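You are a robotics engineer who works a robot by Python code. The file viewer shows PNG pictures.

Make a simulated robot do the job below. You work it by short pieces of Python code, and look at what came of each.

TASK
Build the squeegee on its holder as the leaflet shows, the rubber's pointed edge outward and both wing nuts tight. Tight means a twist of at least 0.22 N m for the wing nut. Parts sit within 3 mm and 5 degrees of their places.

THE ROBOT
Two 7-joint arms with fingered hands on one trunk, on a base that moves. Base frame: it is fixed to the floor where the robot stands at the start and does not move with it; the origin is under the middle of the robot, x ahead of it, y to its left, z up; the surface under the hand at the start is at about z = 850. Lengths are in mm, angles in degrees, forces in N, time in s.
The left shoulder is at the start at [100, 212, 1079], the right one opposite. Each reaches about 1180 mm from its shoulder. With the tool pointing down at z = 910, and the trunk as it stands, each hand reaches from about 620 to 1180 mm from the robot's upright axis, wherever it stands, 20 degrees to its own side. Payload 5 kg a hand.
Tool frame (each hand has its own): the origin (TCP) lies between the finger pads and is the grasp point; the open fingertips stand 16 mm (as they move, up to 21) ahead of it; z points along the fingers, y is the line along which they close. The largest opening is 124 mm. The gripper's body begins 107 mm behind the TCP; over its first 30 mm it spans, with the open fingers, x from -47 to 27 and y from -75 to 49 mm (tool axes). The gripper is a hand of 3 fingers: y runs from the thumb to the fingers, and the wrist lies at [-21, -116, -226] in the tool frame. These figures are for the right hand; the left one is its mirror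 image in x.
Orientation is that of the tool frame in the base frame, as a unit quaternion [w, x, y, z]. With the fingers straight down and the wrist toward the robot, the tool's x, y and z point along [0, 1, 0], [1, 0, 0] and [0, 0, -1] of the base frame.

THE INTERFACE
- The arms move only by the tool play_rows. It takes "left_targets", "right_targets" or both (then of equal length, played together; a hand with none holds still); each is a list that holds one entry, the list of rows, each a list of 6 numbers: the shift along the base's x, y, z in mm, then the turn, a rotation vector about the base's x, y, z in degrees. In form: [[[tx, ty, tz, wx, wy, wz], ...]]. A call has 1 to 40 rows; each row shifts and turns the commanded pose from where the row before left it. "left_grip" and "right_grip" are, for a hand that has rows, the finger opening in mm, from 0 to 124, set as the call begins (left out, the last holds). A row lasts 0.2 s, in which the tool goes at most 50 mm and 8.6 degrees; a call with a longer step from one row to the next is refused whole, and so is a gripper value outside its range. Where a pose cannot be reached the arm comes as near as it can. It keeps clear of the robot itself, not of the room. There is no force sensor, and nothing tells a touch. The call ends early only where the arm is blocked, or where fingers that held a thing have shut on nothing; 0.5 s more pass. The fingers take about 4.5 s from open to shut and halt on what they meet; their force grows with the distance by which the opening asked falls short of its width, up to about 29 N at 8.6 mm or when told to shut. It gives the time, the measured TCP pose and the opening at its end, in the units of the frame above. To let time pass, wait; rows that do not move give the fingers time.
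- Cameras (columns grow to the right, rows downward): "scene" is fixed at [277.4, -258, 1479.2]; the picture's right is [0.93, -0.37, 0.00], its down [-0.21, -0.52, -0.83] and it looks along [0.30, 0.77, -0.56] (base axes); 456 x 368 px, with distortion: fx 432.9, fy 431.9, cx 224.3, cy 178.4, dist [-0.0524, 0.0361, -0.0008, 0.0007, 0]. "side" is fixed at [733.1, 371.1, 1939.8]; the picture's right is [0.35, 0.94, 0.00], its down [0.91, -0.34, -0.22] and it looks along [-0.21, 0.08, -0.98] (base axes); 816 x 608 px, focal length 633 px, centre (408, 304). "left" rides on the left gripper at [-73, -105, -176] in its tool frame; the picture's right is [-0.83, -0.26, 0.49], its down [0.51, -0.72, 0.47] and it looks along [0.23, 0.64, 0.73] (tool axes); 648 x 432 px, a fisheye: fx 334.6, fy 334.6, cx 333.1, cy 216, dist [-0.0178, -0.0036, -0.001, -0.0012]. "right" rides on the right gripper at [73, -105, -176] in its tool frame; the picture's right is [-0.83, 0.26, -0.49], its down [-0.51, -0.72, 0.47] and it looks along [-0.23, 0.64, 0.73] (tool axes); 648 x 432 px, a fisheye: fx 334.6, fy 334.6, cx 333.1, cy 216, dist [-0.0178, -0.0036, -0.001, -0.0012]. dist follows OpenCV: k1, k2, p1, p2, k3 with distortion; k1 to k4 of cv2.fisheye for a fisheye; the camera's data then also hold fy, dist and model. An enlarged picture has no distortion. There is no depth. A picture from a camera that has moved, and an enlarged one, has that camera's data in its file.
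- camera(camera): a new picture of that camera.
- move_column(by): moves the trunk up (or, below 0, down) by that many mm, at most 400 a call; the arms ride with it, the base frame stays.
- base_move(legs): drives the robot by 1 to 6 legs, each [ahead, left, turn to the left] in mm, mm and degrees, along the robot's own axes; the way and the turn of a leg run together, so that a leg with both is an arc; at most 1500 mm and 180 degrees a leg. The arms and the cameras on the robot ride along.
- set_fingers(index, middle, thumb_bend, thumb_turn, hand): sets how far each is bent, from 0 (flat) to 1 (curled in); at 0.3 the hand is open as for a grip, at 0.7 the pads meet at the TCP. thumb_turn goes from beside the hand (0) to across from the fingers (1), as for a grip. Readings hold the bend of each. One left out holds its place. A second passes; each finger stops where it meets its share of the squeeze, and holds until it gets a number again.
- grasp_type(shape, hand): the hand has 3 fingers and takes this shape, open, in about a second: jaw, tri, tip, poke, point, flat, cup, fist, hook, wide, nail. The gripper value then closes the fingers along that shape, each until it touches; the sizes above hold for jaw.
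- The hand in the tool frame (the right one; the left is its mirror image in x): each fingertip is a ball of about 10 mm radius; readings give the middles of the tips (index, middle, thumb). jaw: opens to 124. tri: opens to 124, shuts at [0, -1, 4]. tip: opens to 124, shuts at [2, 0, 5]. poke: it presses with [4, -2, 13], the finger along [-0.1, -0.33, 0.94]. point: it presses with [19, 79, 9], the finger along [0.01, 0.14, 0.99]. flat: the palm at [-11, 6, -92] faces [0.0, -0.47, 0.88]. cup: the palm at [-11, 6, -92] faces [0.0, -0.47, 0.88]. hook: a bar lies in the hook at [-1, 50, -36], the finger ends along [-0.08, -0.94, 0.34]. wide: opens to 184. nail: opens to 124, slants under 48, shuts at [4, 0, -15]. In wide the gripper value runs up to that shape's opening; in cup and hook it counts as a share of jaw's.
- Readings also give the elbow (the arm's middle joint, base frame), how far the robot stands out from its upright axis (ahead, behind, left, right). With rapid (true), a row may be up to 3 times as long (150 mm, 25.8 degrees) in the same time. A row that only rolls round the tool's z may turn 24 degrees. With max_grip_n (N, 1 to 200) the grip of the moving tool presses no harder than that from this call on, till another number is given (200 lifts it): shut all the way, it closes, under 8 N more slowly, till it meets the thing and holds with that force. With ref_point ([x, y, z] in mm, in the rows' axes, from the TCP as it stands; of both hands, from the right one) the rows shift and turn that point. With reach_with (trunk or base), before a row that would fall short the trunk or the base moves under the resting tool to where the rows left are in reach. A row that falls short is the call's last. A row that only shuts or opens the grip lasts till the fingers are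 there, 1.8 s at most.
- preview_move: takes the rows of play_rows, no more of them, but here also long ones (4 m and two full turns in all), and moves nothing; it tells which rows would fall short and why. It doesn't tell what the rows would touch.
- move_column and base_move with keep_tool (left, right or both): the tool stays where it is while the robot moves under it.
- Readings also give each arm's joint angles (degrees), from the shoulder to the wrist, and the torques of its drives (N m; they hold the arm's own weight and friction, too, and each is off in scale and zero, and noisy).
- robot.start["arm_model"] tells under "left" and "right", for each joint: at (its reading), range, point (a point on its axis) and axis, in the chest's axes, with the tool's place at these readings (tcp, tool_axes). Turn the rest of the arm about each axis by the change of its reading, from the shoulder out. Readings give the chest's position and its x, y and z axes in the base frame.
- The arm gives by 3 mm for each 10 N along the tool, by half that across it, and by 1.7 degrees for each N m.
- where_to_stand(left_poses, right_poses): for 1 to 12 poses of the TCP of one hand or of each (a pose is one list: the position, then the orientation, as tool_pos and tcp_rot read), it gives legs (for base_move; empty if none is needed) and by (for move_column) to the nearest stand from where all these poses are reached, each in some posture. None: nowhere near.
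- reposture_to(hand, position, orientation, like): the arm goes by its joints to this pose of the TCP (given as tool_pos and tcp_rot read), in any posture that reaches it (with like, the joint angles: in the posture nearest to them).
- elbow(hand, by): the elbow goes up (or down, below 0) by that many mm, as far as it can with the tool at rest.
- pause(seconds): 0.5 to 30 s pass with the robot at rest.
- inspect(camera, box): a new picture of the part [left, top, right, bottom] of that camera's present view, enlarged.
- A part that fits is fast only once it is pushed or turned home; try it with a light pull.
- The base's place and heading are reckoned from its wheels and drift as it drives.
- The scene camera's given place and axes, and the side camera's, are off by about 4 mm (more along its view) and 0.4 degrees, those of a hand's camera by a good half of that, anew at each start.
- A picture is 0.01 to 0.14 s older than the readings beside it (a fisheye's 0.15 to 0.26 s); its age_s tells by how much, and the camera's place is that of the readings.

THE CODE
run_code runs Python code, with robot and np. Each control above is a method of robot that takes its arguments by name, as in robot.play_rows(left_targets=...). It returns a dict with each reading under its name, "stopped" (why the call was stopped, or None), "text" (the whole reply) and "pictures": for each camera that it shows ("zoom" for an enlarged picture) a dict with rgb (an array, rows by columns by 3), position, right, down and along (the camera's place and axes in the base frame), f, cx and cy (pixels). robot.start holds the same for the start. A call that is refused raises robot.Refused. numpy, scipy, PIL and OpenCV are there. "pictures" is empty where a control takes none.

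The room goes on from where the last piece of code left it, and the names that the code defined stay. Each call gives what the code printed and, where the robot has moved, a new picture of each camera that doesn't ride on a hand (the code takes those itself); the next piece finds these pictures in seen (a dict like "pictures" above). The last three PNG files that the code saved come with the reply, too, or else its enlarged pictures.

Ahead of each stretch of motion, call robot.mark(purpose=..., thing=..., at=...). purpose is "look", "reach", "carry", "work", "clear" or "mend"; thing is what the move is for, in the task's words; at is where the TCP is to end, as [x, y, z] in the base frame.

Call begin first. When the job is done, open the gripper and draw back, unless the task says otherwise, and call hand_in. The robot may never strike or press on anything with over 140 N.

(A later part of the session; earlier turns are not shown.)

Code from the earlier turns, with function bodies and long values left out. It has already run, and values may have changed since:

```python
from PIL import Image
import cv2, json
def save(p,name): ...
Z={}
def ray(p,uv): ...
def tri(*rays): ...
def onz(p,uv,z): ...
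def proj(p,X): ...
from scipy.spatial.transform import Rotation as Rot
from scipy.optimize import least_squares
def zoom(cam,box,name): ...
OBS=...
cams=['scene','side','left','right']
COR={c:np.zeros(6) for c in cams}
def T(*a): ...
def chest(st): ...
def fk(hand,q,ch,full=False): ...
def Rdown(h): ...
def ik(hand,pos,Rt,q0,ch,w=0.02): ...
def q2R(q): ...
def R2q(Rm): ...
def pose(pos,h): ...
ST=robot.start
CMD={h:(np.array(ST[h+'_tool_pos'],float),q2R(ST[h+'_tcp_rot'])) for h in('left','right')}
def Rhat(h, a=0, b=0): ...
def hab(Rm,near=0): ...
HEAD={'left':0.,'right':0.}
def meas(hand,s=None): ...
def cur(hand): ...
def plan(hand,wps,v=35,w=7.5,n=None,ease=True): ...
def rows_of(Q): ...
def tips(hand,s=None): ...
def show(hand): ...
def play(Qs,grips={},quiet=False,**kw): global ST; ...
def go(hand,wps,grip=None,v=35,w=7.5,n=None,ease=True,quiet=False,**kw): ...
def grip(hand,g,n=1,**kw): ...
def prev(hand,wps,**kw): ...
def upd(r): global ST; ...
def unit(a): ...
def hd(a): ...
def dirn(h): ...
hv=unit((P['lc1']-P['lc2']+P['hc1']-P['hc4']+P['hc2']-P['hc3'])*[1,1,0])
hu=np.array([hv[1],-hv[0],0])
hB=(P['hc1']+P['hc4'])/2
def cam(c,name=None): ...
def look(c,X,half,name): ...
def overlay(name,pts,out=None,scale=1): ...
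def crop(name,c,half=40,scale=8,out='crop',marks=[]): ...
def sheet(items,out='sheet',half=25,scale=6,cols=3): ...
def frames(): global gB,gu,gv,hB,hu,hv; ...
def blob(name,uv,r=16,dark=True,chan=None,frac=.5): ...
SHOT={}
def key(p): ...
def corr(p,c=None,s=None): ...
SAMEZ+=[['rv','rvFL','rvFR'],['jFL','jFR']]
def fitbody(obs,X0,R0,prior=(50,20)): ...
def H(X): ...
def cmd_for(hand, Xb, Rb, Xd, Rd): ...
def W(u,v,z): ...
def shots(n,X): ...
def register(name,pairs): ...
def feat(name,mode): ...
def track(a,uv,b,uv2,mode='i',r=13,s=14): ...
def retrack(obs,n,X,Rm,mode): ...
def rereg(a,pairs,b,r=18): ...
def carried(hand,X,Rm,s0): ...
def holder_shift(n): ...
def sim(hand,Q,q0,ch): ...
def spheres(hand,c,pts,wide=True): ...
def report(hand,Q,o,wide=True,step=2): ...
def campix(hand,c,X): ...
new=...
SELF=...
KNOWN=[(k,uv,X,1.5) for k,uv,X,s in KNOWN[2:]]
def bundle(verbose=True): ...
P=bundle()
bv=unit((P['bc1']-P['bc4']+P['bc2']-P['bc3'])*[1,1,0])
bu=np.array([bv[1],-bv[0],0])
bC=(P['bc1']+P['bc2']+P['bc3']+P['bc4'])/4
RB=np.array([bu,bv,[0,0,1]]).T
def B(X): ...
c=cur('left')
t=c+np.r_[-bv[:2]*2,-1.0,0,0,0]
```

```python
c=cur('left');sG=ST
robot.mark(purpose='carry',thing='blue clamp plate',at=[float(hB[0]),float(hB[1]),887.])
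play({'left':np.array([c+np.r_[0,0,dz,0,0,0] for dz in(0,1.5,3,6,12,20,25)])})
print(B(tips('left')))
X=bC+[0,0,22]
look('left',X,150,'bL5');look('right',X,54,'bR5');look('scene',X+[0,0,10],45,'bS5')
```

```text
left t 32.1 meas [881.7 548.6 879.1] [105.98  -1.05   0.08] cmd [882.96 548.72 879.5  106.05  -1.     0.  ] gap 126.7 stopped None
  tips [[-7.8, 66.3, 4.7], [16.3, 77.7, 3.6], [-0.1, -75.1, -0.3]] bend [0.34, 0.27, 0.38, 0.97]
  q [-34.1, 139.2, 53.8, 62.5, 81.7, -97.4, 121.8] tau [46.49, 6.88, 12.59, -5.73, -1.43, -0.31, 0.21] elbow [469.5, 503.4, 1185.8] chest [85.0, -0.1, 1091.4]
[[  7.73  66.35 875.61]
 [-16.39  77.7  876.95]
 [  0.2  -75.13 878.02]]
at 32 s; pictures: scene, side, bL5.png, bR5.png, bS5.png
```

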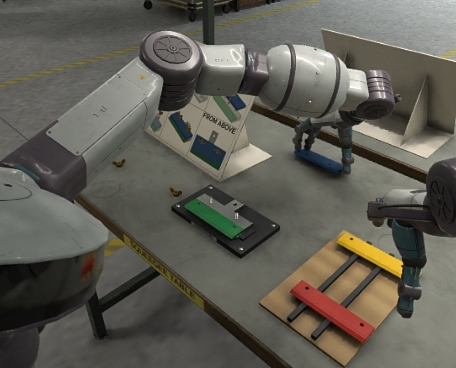

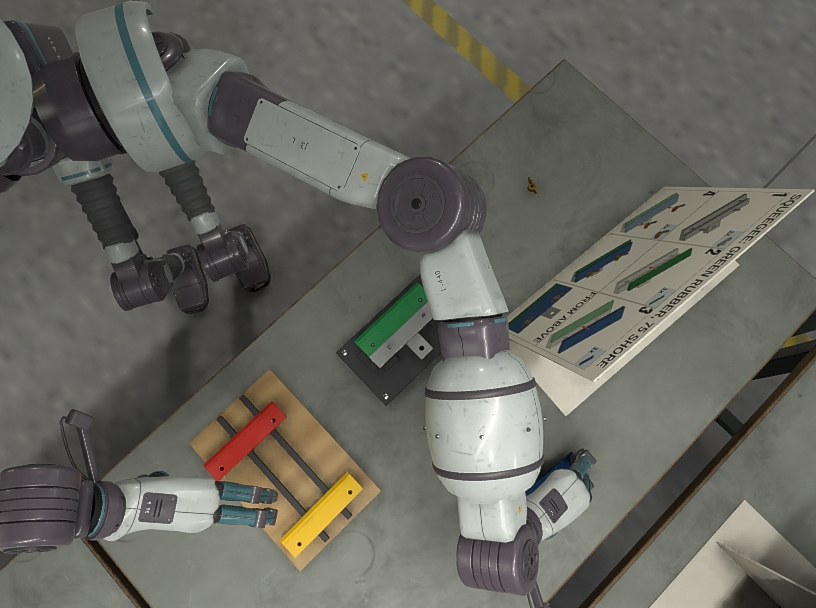

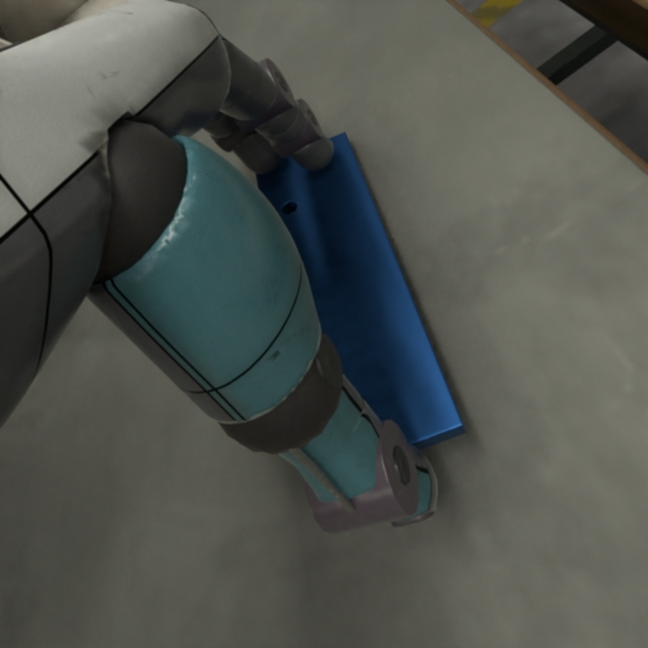

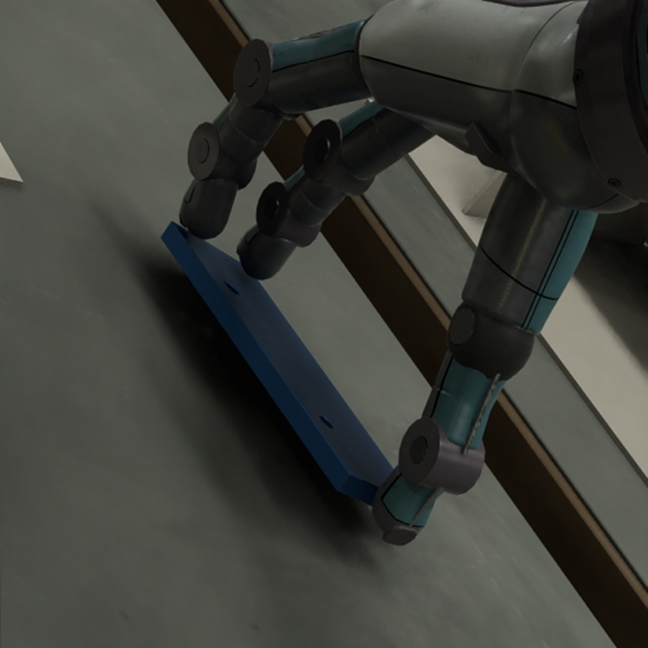

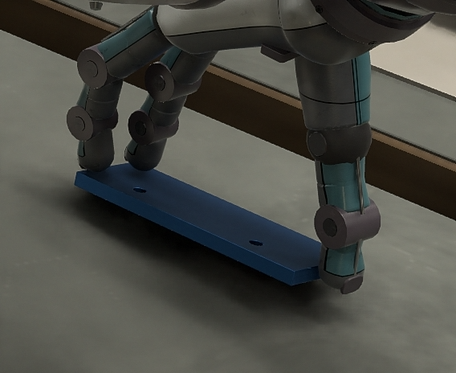

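```python
def circ(name,Xs,r=9.3,half=45,scale=5,c=None,extra=[]):
    p=corr(Z[name]);Xs=np.atleast_2d(Xs);c=proj(p,Xs.mean(0))[0] if c is None else c
    im=crop(name,c,half,scale,None,[proj(p,e)[0] for e in extra]);x0,y0=int(c[0]-half),int(c[1]-half)
    for X in Xs:
        d=unit(X-p['position']);a=unit(np.cross(d,[0,0,1]));b=np.cross(d,a)
        for t in np.linspace(0,2*np.pi,24,endpoint=False):
            m=proj(p,X+r*(a*np.cos(t)+b*np.sin(t)))[0];cv2.circle(im,(int((m[0]-x0+.5)*scale),int((m[1]-y0+.5)*scale)),1,(255,0,255),-1)
    return im
def grid(ims,cols,out):
    while len(ims)%cols:ims.append(ims[0]*0)
    Image.fromarray(np.vstack([np.hstack(ims[i:i+cols]) for i in range(0,len(ims),cols)])).save(out+'.png')
t4=tips('left',sG)
grid([circ(n,t4[:2],half=55,scale=4,extra=[P['bc1'],P['b1']]) for n in('bL4','bR4','bS4')]+[circ(n,t4[2],10.3,half=55,scale=4,extra=[P['bc4'],P['bc3']]) for n in('bL4','bR4','bS4')],3,'sheet')
t5=tips('left')
grid([circ(n,t5[:2],half=55,scale=4) for n in('bL5','bR5','bS5')]+[circ(n,t5[2],10.3,half=55,scale=4) for n in('bL5','bR5','bS5')],3,'sheet2')
bm={'b1':(-11.7,39.85,0),'b2':(-11.7,-39.85,0),'bc1':(-24.6,74.45,0),'bc2':(24.6,74.45,0),'bc3':(24.6,-74.45,0),'bc4':(-24.6,-74.45,0),'bb1':(-24.6,74.45,-7.8),'bb4':(-24.6,-74.45,-7.8)}
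ob=[('bL5',(290,208),'b1'),('bL5',(344,133),'bc2'),('bL5',(462,426),'bc3'),('bR5',(232,288),'b1'),('bR5',(326,421),'b2'),('bR5',(172,221),'bc1'),('bR5',(161,237),'bb1'),('bR5',(350,476),'bc4'),('bR5',(338,490),'bb4'),('bS5',(140,189),'b1'),('bS5',(256,242.5),'b2'),('bS5',(76,171),'bc1'),('bS5',(293,270),'bc4'),('bS5',(290,286),'bb4')]
Xb,Rb=fitbody([(k,uv,bm[n]) for k,uv,n in ob],bC+[0,0,10],RB)
print(B(Xb),np.degrees(Rot.from_matrix(RB.T@Rb).as_rotvec()));print(B([Xb+Rb@[a,b,-7.8] for a in(-24.6,24.6) for b in(74.4,-74.4)]));print((t5-Xb)@Rb)
```

```text
res px [ 0.52  1.59  0.25 -0.85  0.4   0.39 -1.17 -0.31 -1.38  0.83 -0.95 -0.16
 -1.06  0.65 -2.3  -0.95 -3.65  1.36  0.55 -2.15  1.   -2.69  1.52 -2.92
  2.49 -1.86  1.91 -3.57] sd [0.15 0.21 0.29 0.21 0.6  0.13]
[[  0.41   9.29 869.49]] [-4.42 12.57  0.6 ]
[[-26.68  82.82 861.66]
 [-23.9  -65.53 872.86]
 [ 21.34  82.91 850.95]
 [ 24.12 -65.44 862.14]]
[[  5.91  56.29  11.96]
 [-17.89  67.95   8.92]
 [ -2.23 -84.81   1.71]]
at 32 s; pictures: sheet.png, sheet2.png
```

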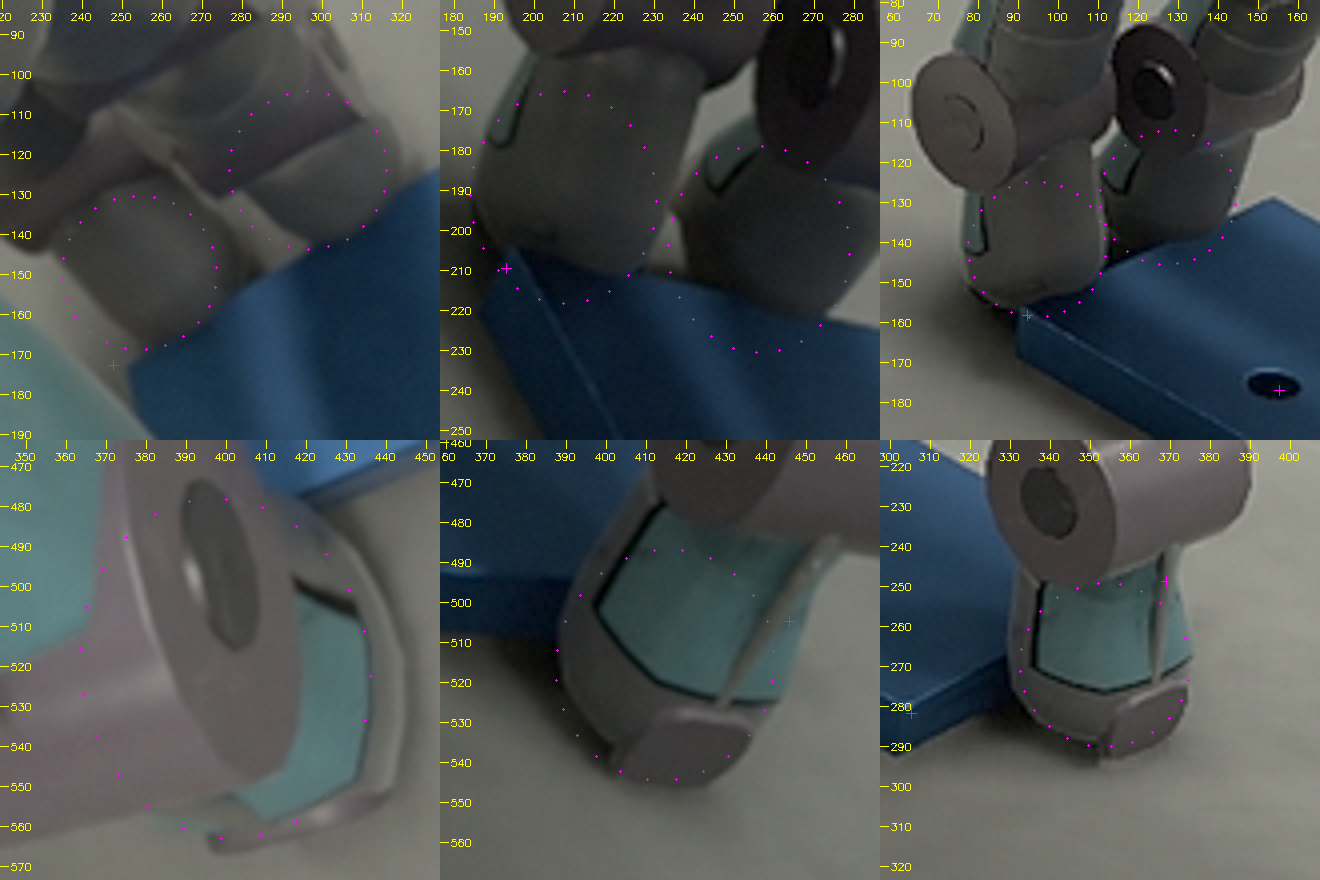

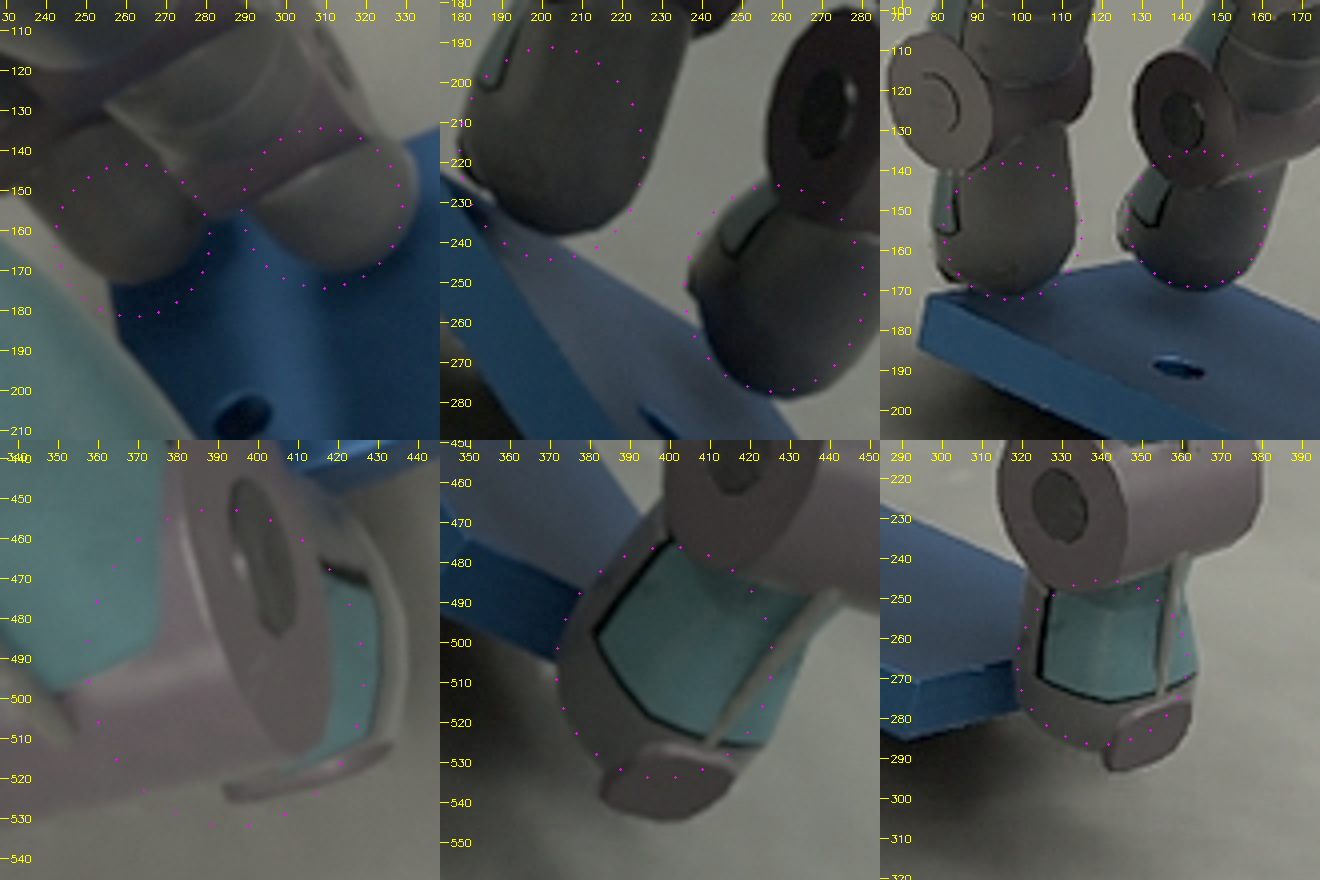

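```python
c=cur('left')
robot.mark(purpose='mend',thing='blue clamp plate',at=(c[:3]+bv*8+[0,0,-24]).tolist())
go('left',[c+np.r_[0,0,-13,0,-3,0]],v=5,w=1.2)
print(B(tips('left')))
c=cur('left');t=np.r_[c[:2]+bv[:2]*8+bu[:2]*1.5,863,c[3],0.3,0]
play({'left':np.array([c+(t-c)*s for s in(0,0,0.05,0.15,.3,.5,.7,.88,1)])},{'left':163})
print(B(tips('left')))
X=bC+bv*9
look('left',X,150,'bL6');look('right',X,54,'bR6');look('scene',X+[0,0,10],45,'bS6')
```

```text
left t 33.6 meas [883.6 548.3 867.2] [106.1   -3.71   0.05] cmd [882.96 548.72 866.5  106.05  -4.     0.  ] gap 132.8 stopped None
  tips [[-8.0, 71.6, 4.6], [15.9, 76.7, 1.9], [0.1, -78.7, -0.5]] bend [0.29, 0.28, 0.38, 0.97]
  q [-35.0, 140.3, 52.7, 62.4, 80.5, -97.5, 123.0] tau [45.65, 5.74, 11.44, -5.6, -1.38, -0.19, 0.23] elbow [473.6, 494.2, 1180.7] chest [84.7, -0.2, 1091.4]
[[  9.53  70.93 867.24]
 [-14.39  75.77 870.28]
 [  1.9  -79.41 862.61]]
left t 36.1 meas [882.  557.6 863.3] [105.98   0.1    0.13] cmd [882.21 556.82 863.   106.05   0.3    0.  ] gap 163.0 stopped None
  tips [[-7.5, 90.2, -9.3], [15.6, 91.8, -8.0], [-0.4, -91.3, -8.6]] bend [0.22, 0.22, 0.0, 1.0]
  q [-35.1, 138.5, 53.8, 62.0, 82.0, -95.6, 121.5] tau [44.98, 6.75, 12.23, -5.53, -1.38, -0.09, 0.2] elbow [465.4, 509.0, 1177.4] chest [84.9, -0.1, 1091.4]
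[[ 10.18  98.76 872.43]
 [-12.92 100.33 871.18]
 [  3.3  -82.75 872.05]]
at 36 s; pictures: scene, side, bL6.png, bR6.png, bS6.png
```

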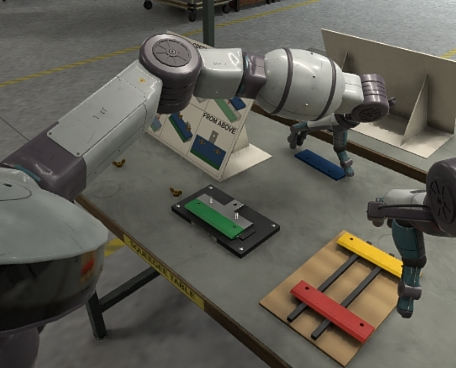

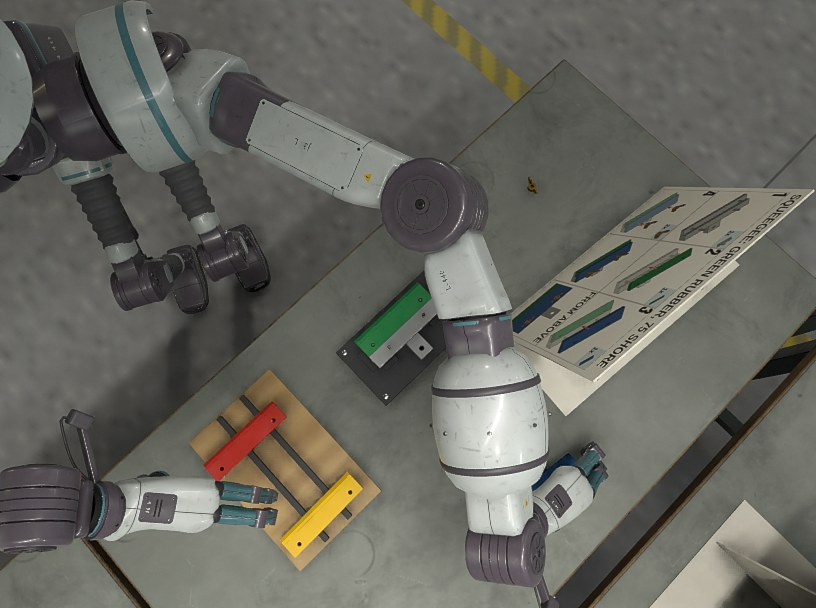

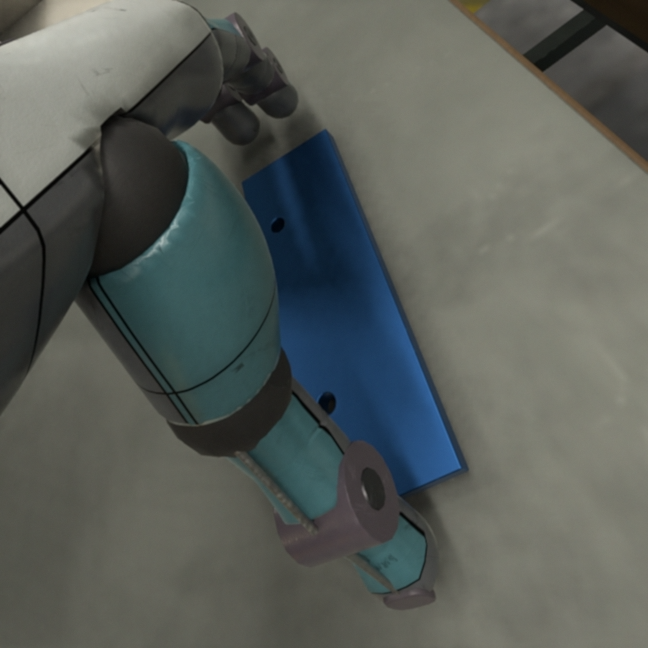

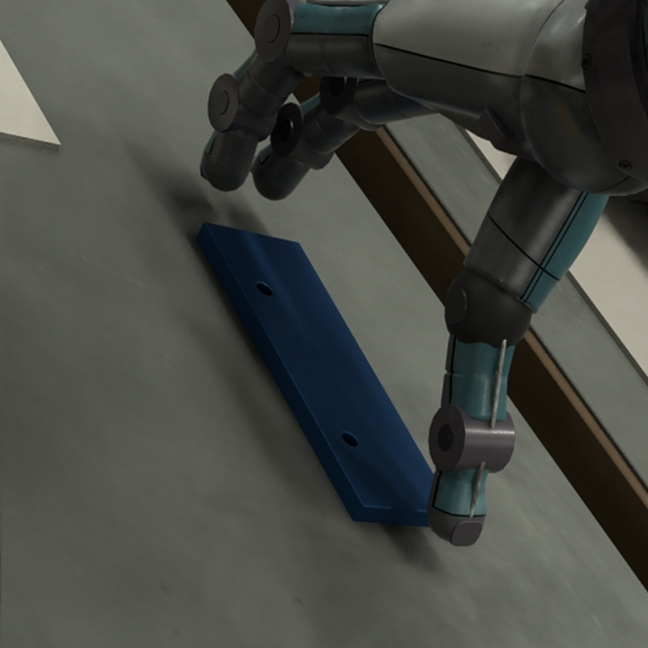

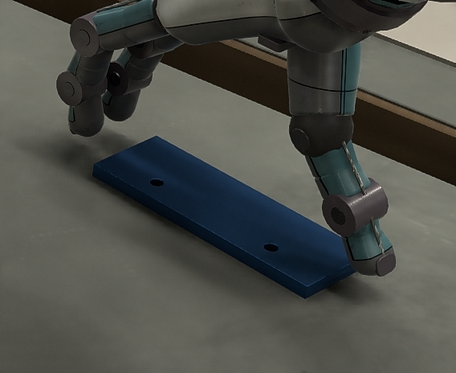

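```python
a1=onz(corr(Z['bS6']),blob('bS6',(157,183),12),bC[2]);a2=onz(corr(Z['bS6']),blob('bS6',(271,247.5),12),bC[2]);print(B([a1,a2]))
a1l=onz(corr(Z['bL6']),blob('bL6',(278,225),12),bC[2]);print(B(a1l),B(onz(corr(Z['bL6']),(461,468),bC[2])))
bv2=unit(a1-a2);bu2=np.array([bv2[1],-bv2[0],0]);bC2=(a1+a2)/2+bu2*11.7;print(B(bC2),hd(bv2))
t=bC2+bu2*2.3+bv2*0.6;t[2]=854.8
robot.mark(purpose='mend',thing='blue clamp plate',at=t.tolist())
c=cur('left')
go('left',[[t[0],t[1],860.5,hd(bv2),0.4,0],[*t,hd(bv2),0.4,0]],v=4)
print(B(tips('left')))
grip('left',139,n=9,max_grip_n=12)
print(B(tips('left')))
look('left',bC,150,'bL7');look('right',bC,54,'bR7');look('scene',bC+[0,0,10],45,'bS7')
t4=tips('left')
grid([circ(n,t4[:2],half=55,scale=4,extra=[P['bc1'],P['b1']]) for n in('bL7','bR7','bS7')]+[circ(n,t4[2],10.3,half=55,scale=4,extra=[P['bc4'],P['bc3']]) for n in('bL7','bR7','bS7')],3,'sheet')
```

```text
[[-13.87  44.9  856.98]
 [-13.37 -35.26 856.98]]
[[-13.04  45.32 856.98]] [[ 24.3  -69.48 856.98]]
[[ -1.92   4.89 856.98]] 106.27135025578448
left t 37.4 meas [879.5 553.4 854.4] [105.98  -0.02   0.11] cmd [880.53 554.03 854.8  106.27   0.4    0.  ] gap 163.0 stopped None
  tips [[-7.5, 90.2, -9.3], [15.6, 91.8, -8.0], [-0.4, -91.3, -8.6]] bend [0.22, 0.22, 0.0, 1.0]
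  q [-35.4, 138.3, 53.6, 62.9, 82.0, -95.3, 122.4] tau [45.8, 6.22, 12.21, -5.25, -1.34, -0.19, 0.27] elbow [465.6, 509.6, 1177.6] chest [84.9, -0.1, 1091.4]
[[  6.62  95.39 863.71]
 [-16.48  96.96 862.46]
 [ -0.26 -86.12 862.97]]
left t 40.3 meas [879.7 554.1 859.7] [106.1    0.23   0.03] cmd [880.53 554.03 854.8  106.27   0.4    0.  ] gap 143.5 stopped None
  tips [[-8.6, 78.5, -0.7], [15.9, 82.2, -0.8], [-0.1, -84.4, -4.9]] bend [0.28, 0.26, 0.0, 0.99]
  q [-35.2, 138.2, 53.7, 62.8, 82.1, -95.4, 122.3] tau [37.82, 6.82, 10.45, -3.42, 0.26, 0.62, 0.06] elbow [463.7, 508.7, 1175.9] chest [83.2, -0.7, 1091.2]
[[  7.95  84.33 860.08]
 [-16.56  87.95 860.18]
 [ -0.03 -78.58 864.93]]
at 40 s; pictures: scene, side, bR7.png, bS7.png, sheet.png
```

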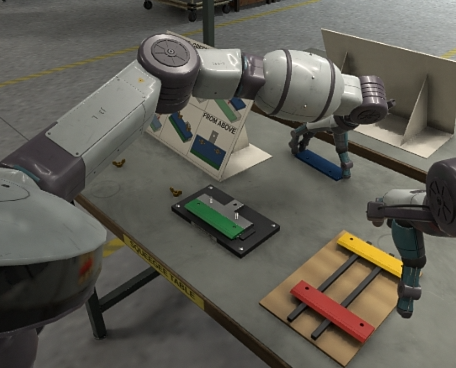

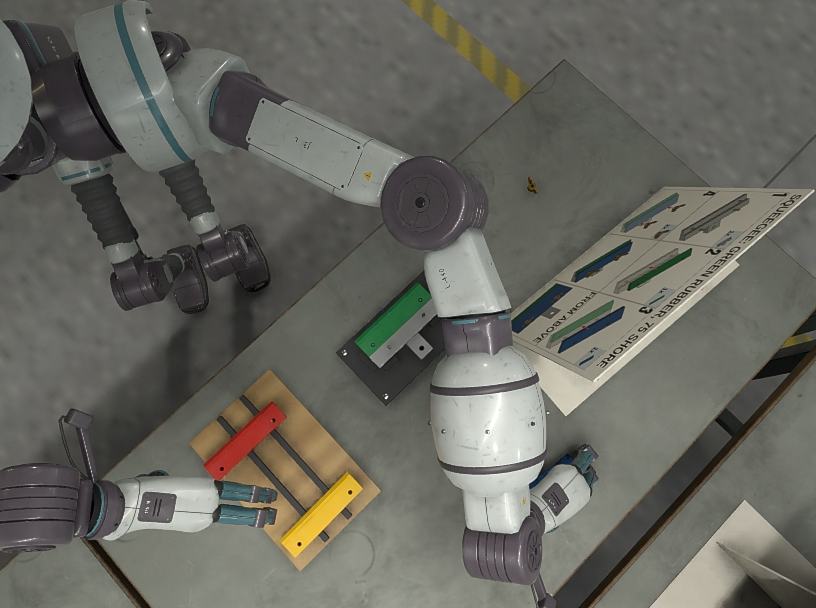

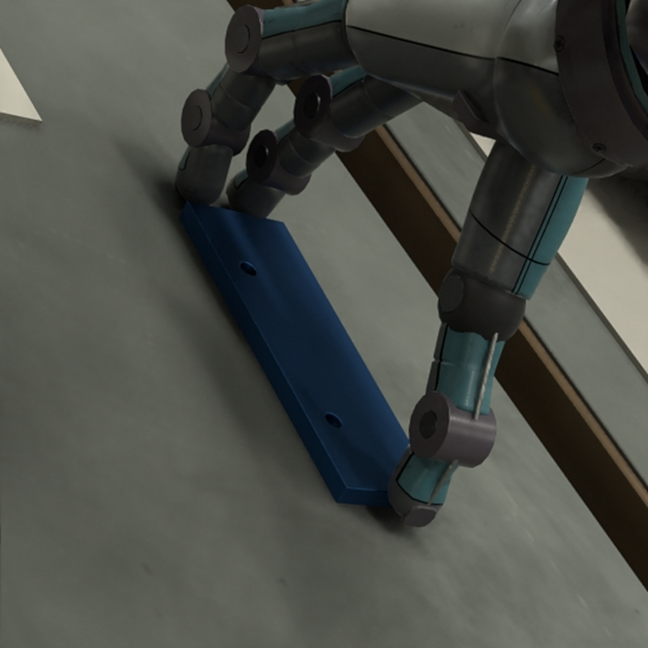

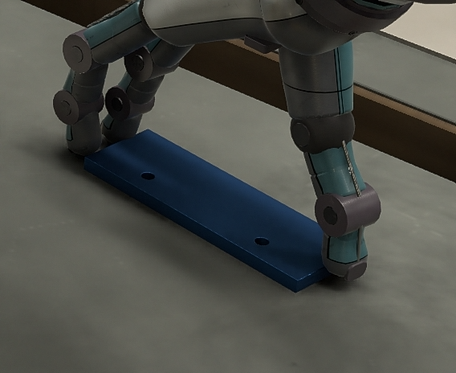

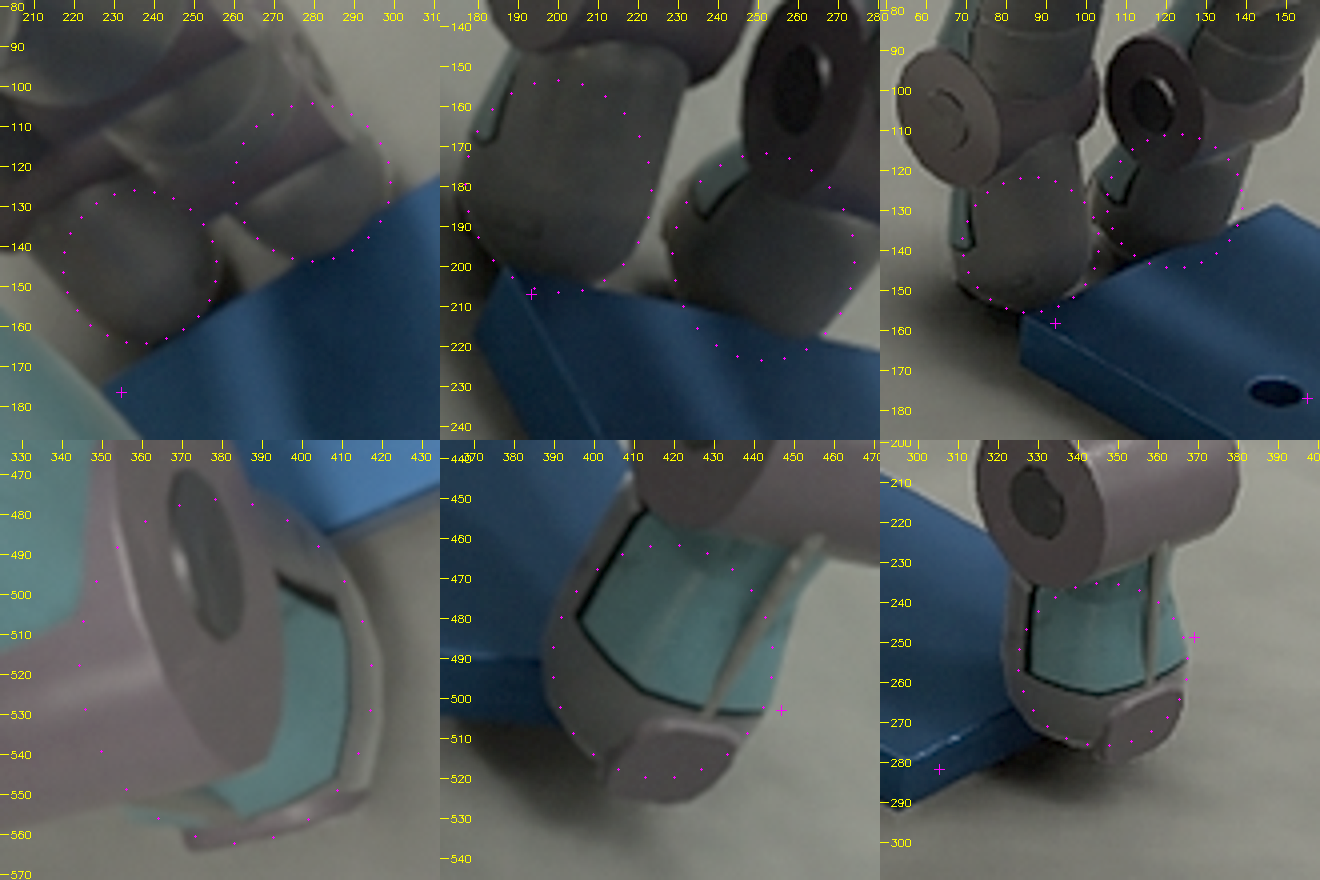

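```python
c=cur('left');t=np.r_[c[:2]+bu[:2]*0.8,857.3,c[3],-1.1,3.5]
robot.mark(purpose='mend',thing='blue clamp plate',at=t[:3].tolist())
m=t.copy();m[2]=858.5
play({'left':np.array([c,c+(m-c)*np.array([.3,.3,.8,0,.1,.2]),c+(m-c)*np.array([.6,.6,1,0,.5,.6]),m,t])},{'left':153})
print(B(tips('left')))
grip('left',140,n=7,max_grip_n=12)
print(B(tips('left')))
look('left',bC,150,'bL8');look('right',bC,54,'bR8');look('scene',bC+[0,0,10],45,'bS8')
t4=tips('left')
grid([circ(n,t4[:2],half=55,scale=4,extra=[P['bc1'],P['b1']]) for n in('bL8','bR8','bS8')]+[circ(n,t4[2],10.3,half=55,scale=4,extra=[P['bc4'],P['bc3']]) for n in('bL8','bR8','bS8')],3,'sheet')
```

```text
left t 41.6 meas [880.1 554.4 857.1] [106.07  -0.95   3.45] cmd [881.3  554.25 857.3  106.27  -1.1    3.5 ] gap 152.8 stopped None
  tips [[-7.9, 83.8, -4.5], [16.4, 87.0, -4.4], [0.3, -87.5, -7.0]] bend [0.25, 0.24, 0.0, 1.0]
  q [-36.4, 140.5, 53.4, 58.7, 83.5, -97.6, 118.6] tau [46.99, 6.23, 11.51, -5.25, -1.35, -0.23, 0.26] elbow [477.6, 494.5, 1175.9] chest [84.2, 0.1, 1091.3]
[[  8.    89.72 862.51]
 [-16.27  92.84 863.92]
 [  0.42 -81.62 862.65]]
left t 43.7 meas [882.1 554.1 858.4] [106.07  -0.95   3.45] cmd [881.3  554.25 857.3  106.27  -1.1    3.5 ] gap 144.9 stopped None
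  tips [[-8.6, 81.3, -2.2], [16.0, 81.9, -0.9], [-0.6, -82.7, -3.6]] bend [0.26, 0.26, 0.02, 1.0]
  q [-36.3, 140.5, 53.4, 58.7, 83.4, -97.7, 118.6] tau [44.14, 5.84, 10.12, -5.49, -1.12, -0.31, 0.19] elbow [477.5, 496.0, 1176.1] chest [84.2, -0.3, 1091.3]
[[ 10.4   86.43 861.43]
 [-14.23  86.96 861.62]
 [  2.94 -77.6  860.58]]
at 44 s; pictures: scene, side, bR8.png, bS8.png, sheet.png
```

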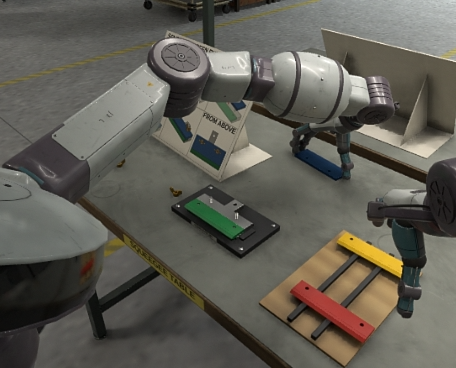

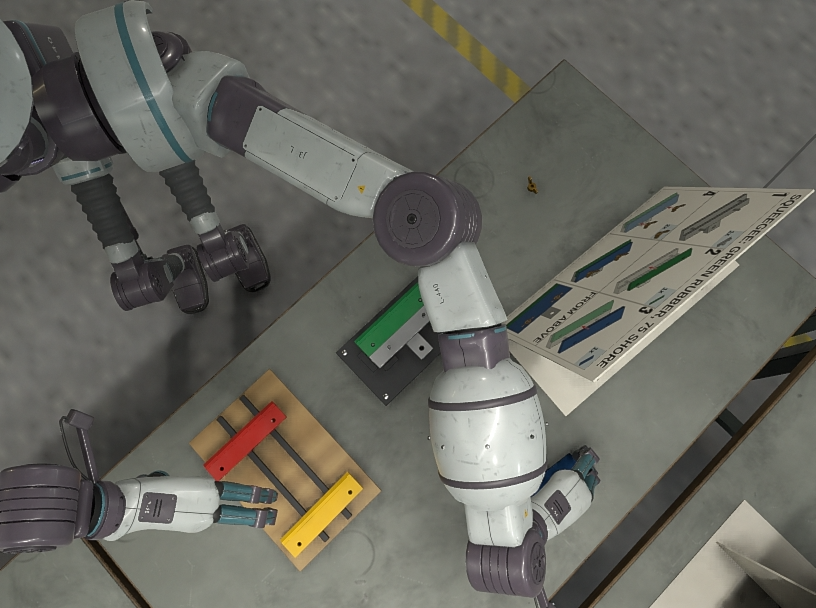

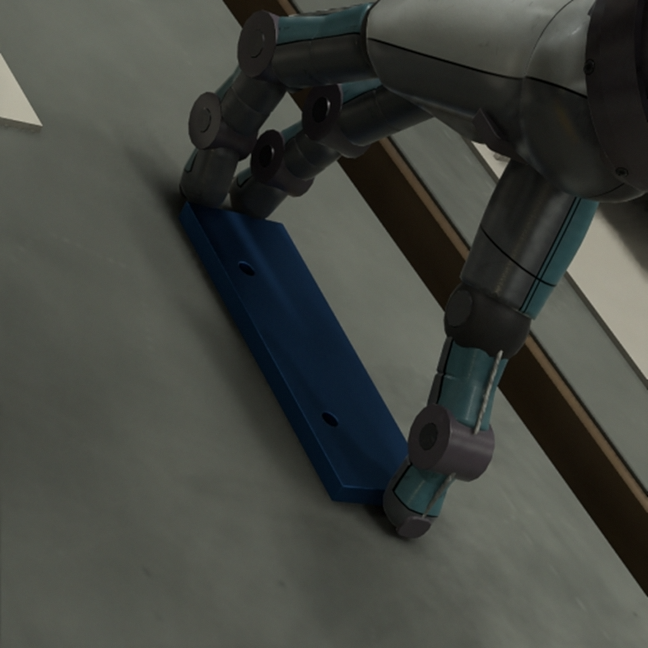

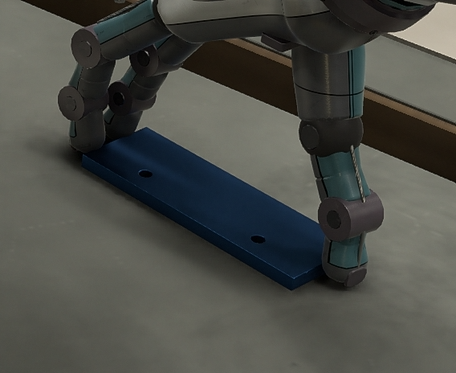

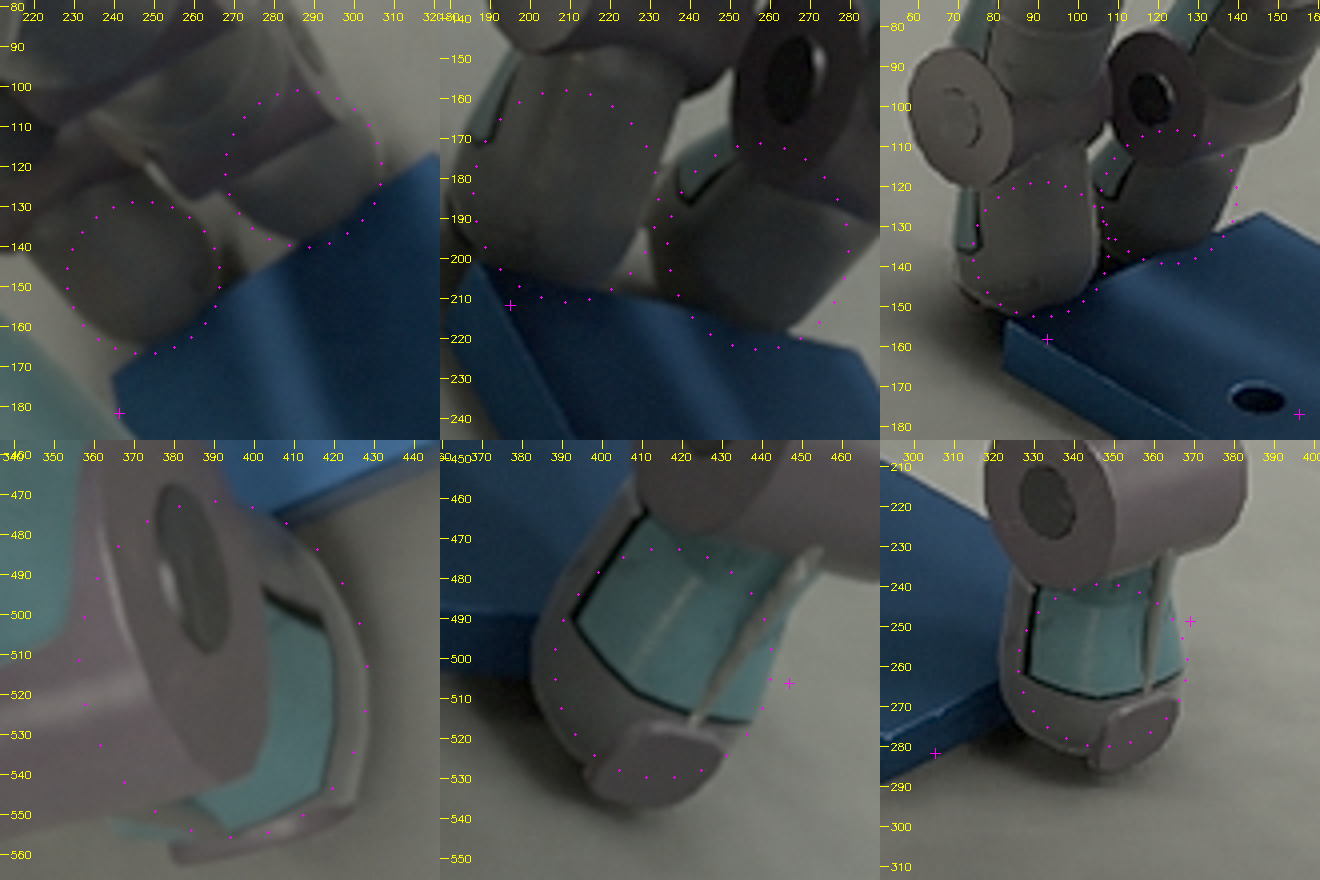

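```python
c=cur('left');sG=ST
robot.mark(purpose='carry',thing='blue clamp plate',at=[float(hB[0]),float(hB[1]),887.])
play({'left':np.array([c+np.r_[0,0,dz,0,0,0] for dz in(0,1,2.5,5,8,10)])})
print(B(tips('left')))
X=bC
look('left',X,150,'bL9');look('right',X,54,'bR9');look('scene',X+[0,0,10],45,'bS9')
```

```text
left t 45.2 meas [880.3 555.3 867.5] [106.07  -0.95   3.45] cmd [881.3  554.25 867.3  106.27  -1.1    3.5 ] gap 140.8 stopped None
  tips [[-8.5, 74.5, 1.6], [16.2, 78.5, -0.1], [-0.2, -76.0, -0.4]] bend [0.31, 0.27, 0.19, 0.98]
  q [-35.7, 140.5, 53.4, 58.6, 83.6, -98.1, 118.1] tau [46.16, 5.6, 11.04, -5.84, -1.15, -0.24, 0.2] elbow [474.4, 494.2, 1177.8] chest [84.3, -0.1, 1091.3]
[[  8.69  81.34 866.63]
 [-15.87  85.22 869.88]
 [  0.93 -69.2  866.63]]
at 45 s; pictures: scene, side, bL9.png, bR9.png, bS9.png
```

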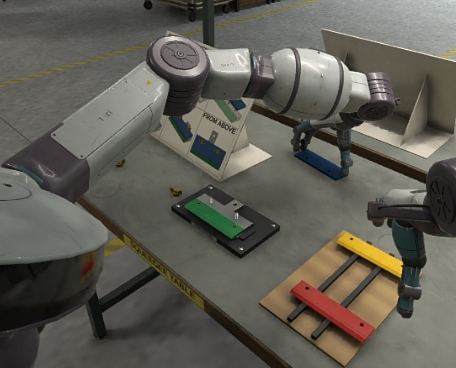

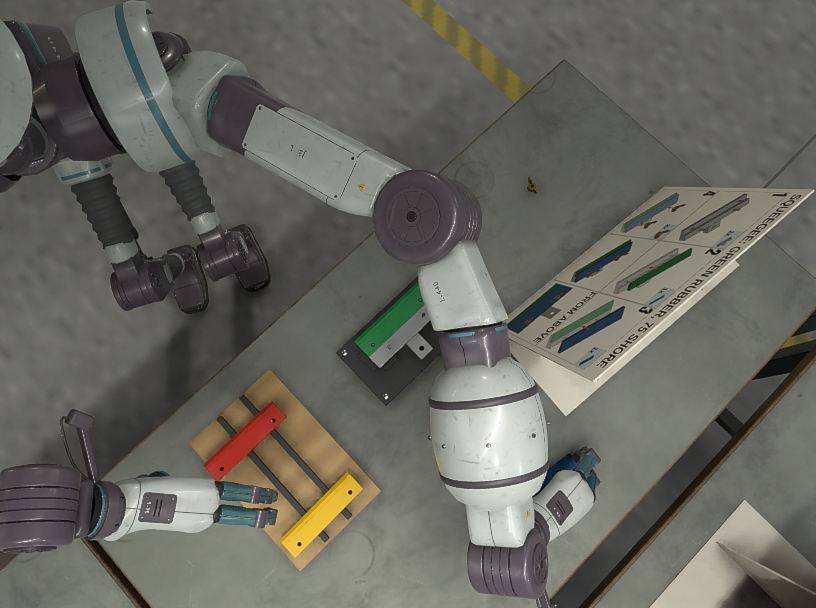

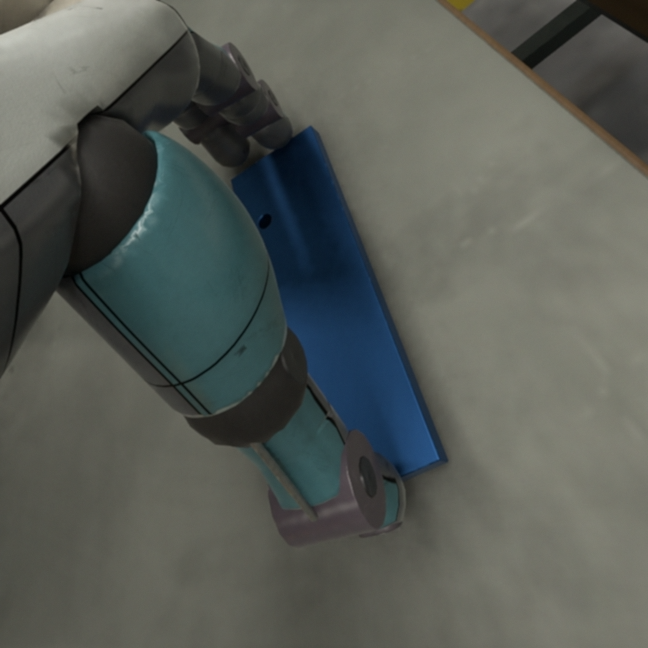

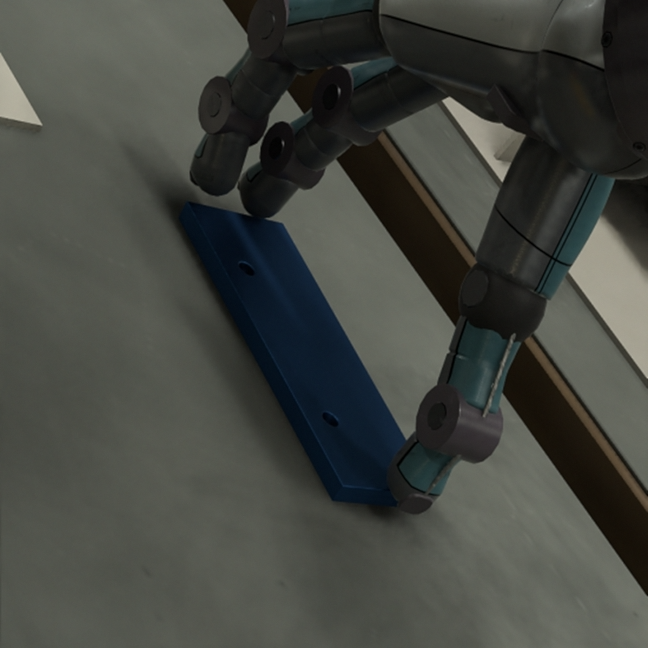

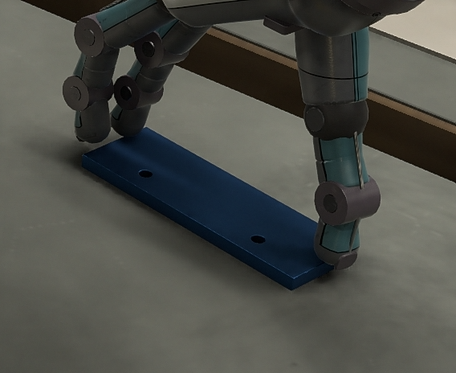

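```python
def plate_from(name,u1,u2,z=None):
    z=bC[2] if z is None else z
    a1=onz(corr(Z[name]),blob(name,u1,12),z);a2=onz(corr(Z[name]),blob(name,u2,12),z)
    v=unit(a1-a2);u=np.array([v[1],-v[0],0]);return (a1+a2)/2+u*11.7,u,v
bC2,bu2,bv2=plate_from('bS9',(145,174),(258.5,239.5));print(bC2,hd(bu2))
T1=cam('side');Z['T1']=T1
for uv in[(550,603),(700,432),(812,305),(590,603),(812,352),(68,510),(300,297)]:
    X=onz(corr(T1),uv,849.5);print(uv,X,X@hu,X@hv)
print('plate u,v',bC2@hu,bC2@hv)
chn=chest(ST)
Q=prev('left',[[bC2[0],bC2[1],900,90],[bC2[0],bC2[1],900,25],[bC2[0],bC2[1],850,16]])
o=sim('left',Q,ST['left_joint angles'],chn);report('left',Q,o,wide=False)
sv=(CMD['left'],HEAD['left'])
CMD['left']=(Q[-1][:3],Rhat(*Q[-1][3:]));HEAD['left']=16
Q2=plan('left',[[880,530,905,13],[800,430,935,-25],[600,390,940,-120],[545,420,930,-152],[540,429,880,-156.5]])
o2=sim('left',Q2,o[-1][0],chn);report('left',Q2,o2,wide=False,step=3)
CMD['left'],HEAD['left']=sv
look('scene',tips('right').mean(0)+[0,0,20],60,'rf')
look('right',tips('left')[:2].mean(0)+[0,0,15],22,'lf')
look('side',tips('right').mean(0)+[0,0,20],68,'rf2')
```

```text
[878.13 553.75 856.98] 15.409391870658563
(550, 603) [1037.01  496.94  849.5 ] 1149.1373438894054 42.744055985041946
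(700, 432) [879.99 839.99 849.5 ] 1141.7574204014243 419.9531126988369
(812, 305) [ 751.33 1122.88  849.5 ] 1136.422991813136 730.6759180216932
(590, 603) [1059.31  556.64  849.5 ] 1193.3705640636517 88.62267337098251
(812, 352) [ 825.46 1082.49  849.5 ] 1188.3298284455082 664.107278617782
(68, 510) [ 629.2  -189.81  849.5 ] 501.5192763656169 -424.73252982668527
(300, 297) [420.68 281.47 849.5 ] 497.9803951017929 90.60965047020412
plate u,v 1026.0280864231506 158.14268126610634
15 rows: every row is in reach
left fingertips at the last pose, as now bent (base frame): [[951.0, 567.0, 849.0], [948.0, 591.0, 850.0], [805.0, 533.0, 851.0]]
0 [881. 554. 867. 106.] q [-36. 141.  53.  58.  84. -98. 118.] e 0.0 elb [ 477.  493. 1177.] leaf 79 0
2 [880. 554. 886.  99.] q [-32. 137.  53.  65.  81. -95. 116.] e 0.0 elb [ 455.  514. 1193.] leaf 86 0
4 [878. 554. 900.  85.] q [-29. 133.  53.  73.  76. -88. 108.] e 0.0 elb [ 424.  544. 1204.] leaf 92 13
6 [878. 554. 900.  71.] q [-27. 129.  53.  78.  72. -81.  97.] e 0.0 elb [ 399.  566. 1203.] leaf 81 14
8 [878. 554. 900.  56.] q [-26. 125.  53.  82.  70. -73.  86.] e 0.0 elb [ 375.  586. 1199.] leaf 68 14
10 [878. 554. 900.  42.] q [-25. 122.  54.  83.  70. -65.  72.] e 0.0 elb [ 354.  603. 1191.] leaf 55 14
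12 [878. 554. 900.  27.] q [-26. 119.  55.  84.  74. -57.  56.] e 0.0 elb [ 337.  616. 1181.] leaf 43 14
14 [878. 554. 861.  18.] q [-29. 117.  55.  83.  77. -50.  45.] e 0.0 elb [ 333.  623. 1163.] leaf 19 14
15 [878. 554. 850.  16.] q [-30. 117.  55.  83.  78. -48.  43.] e 0.0 elb [ 333.  623. 1159.] leaf 14 14
0 [878. 554. 850.  16.] q [-30. 117.  55.  83.  78. -48.  43.] e 0.0 elb [ 333.  623. 1159.] leaf 14 14
3 [879. 524. 909.  12.] q [-26. 118.  57.  84.  81. -52.  38.] e 0.0 elb [ 332.  620. 1178.] leaf 47 14
6 [834. 456. 931. -10.] q [-25. 114.  61.  92.  91. -51.  17.] e 0.0 elb [ 303.  636. 1171.] leaf 74 7
9 [786. 425. 936. -32.] q [-26. 110.  65.  96. 105. -53. -10.] e 0.0 elb [ 280.  650. 1156.] leaf 74 7
12 [738. 410. 938. -54.] q [-28. 108.  69.  97. 118. -61. -36.] e 0.0 elb [ 267.  657. 1144.] leaf 68 7
15 [690. 399. 939. -76.] q [-30. 107.  71.  97. 127. -71. -57.] e 0.0 elb [ 264.  659. 1138.] leaf 70 7
18 [644. 392. 940. -98.] q [-31. 107.  72.  99. 133. -82. -74.] e 0.0 elb [ 266.  658. 1137.] leaf 81 7
21 [ 601.  390.  940. -119.] q [-31. 108.  73. 101. 134. -93. -89.] e 0.0 elb [ 271.  656. 1138.] leaf 103 7
24 [ 562.  405.  937. -141.] q [ -32.  108.   74.  104.  133. -104. -105.] e 0.0 elb [ 269.  657. 1136.] leaf 120 8
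27 [ 540.  427.  891. -156.] q [ -35.  106.   72.  107.  127. -108. -119.] e 0.0 elb [ 263.  661. 1123.] leaf 88 8
28 [ 540.  429.  880. -156.] q [ -35.  106.   72.  107.  126. -108. -120.] e 0.0 elb [ 263.  661. 1121.] leaf 82 8
at 45 s; pictures: scene, side, rf.png, lf.png, rf2.png
```

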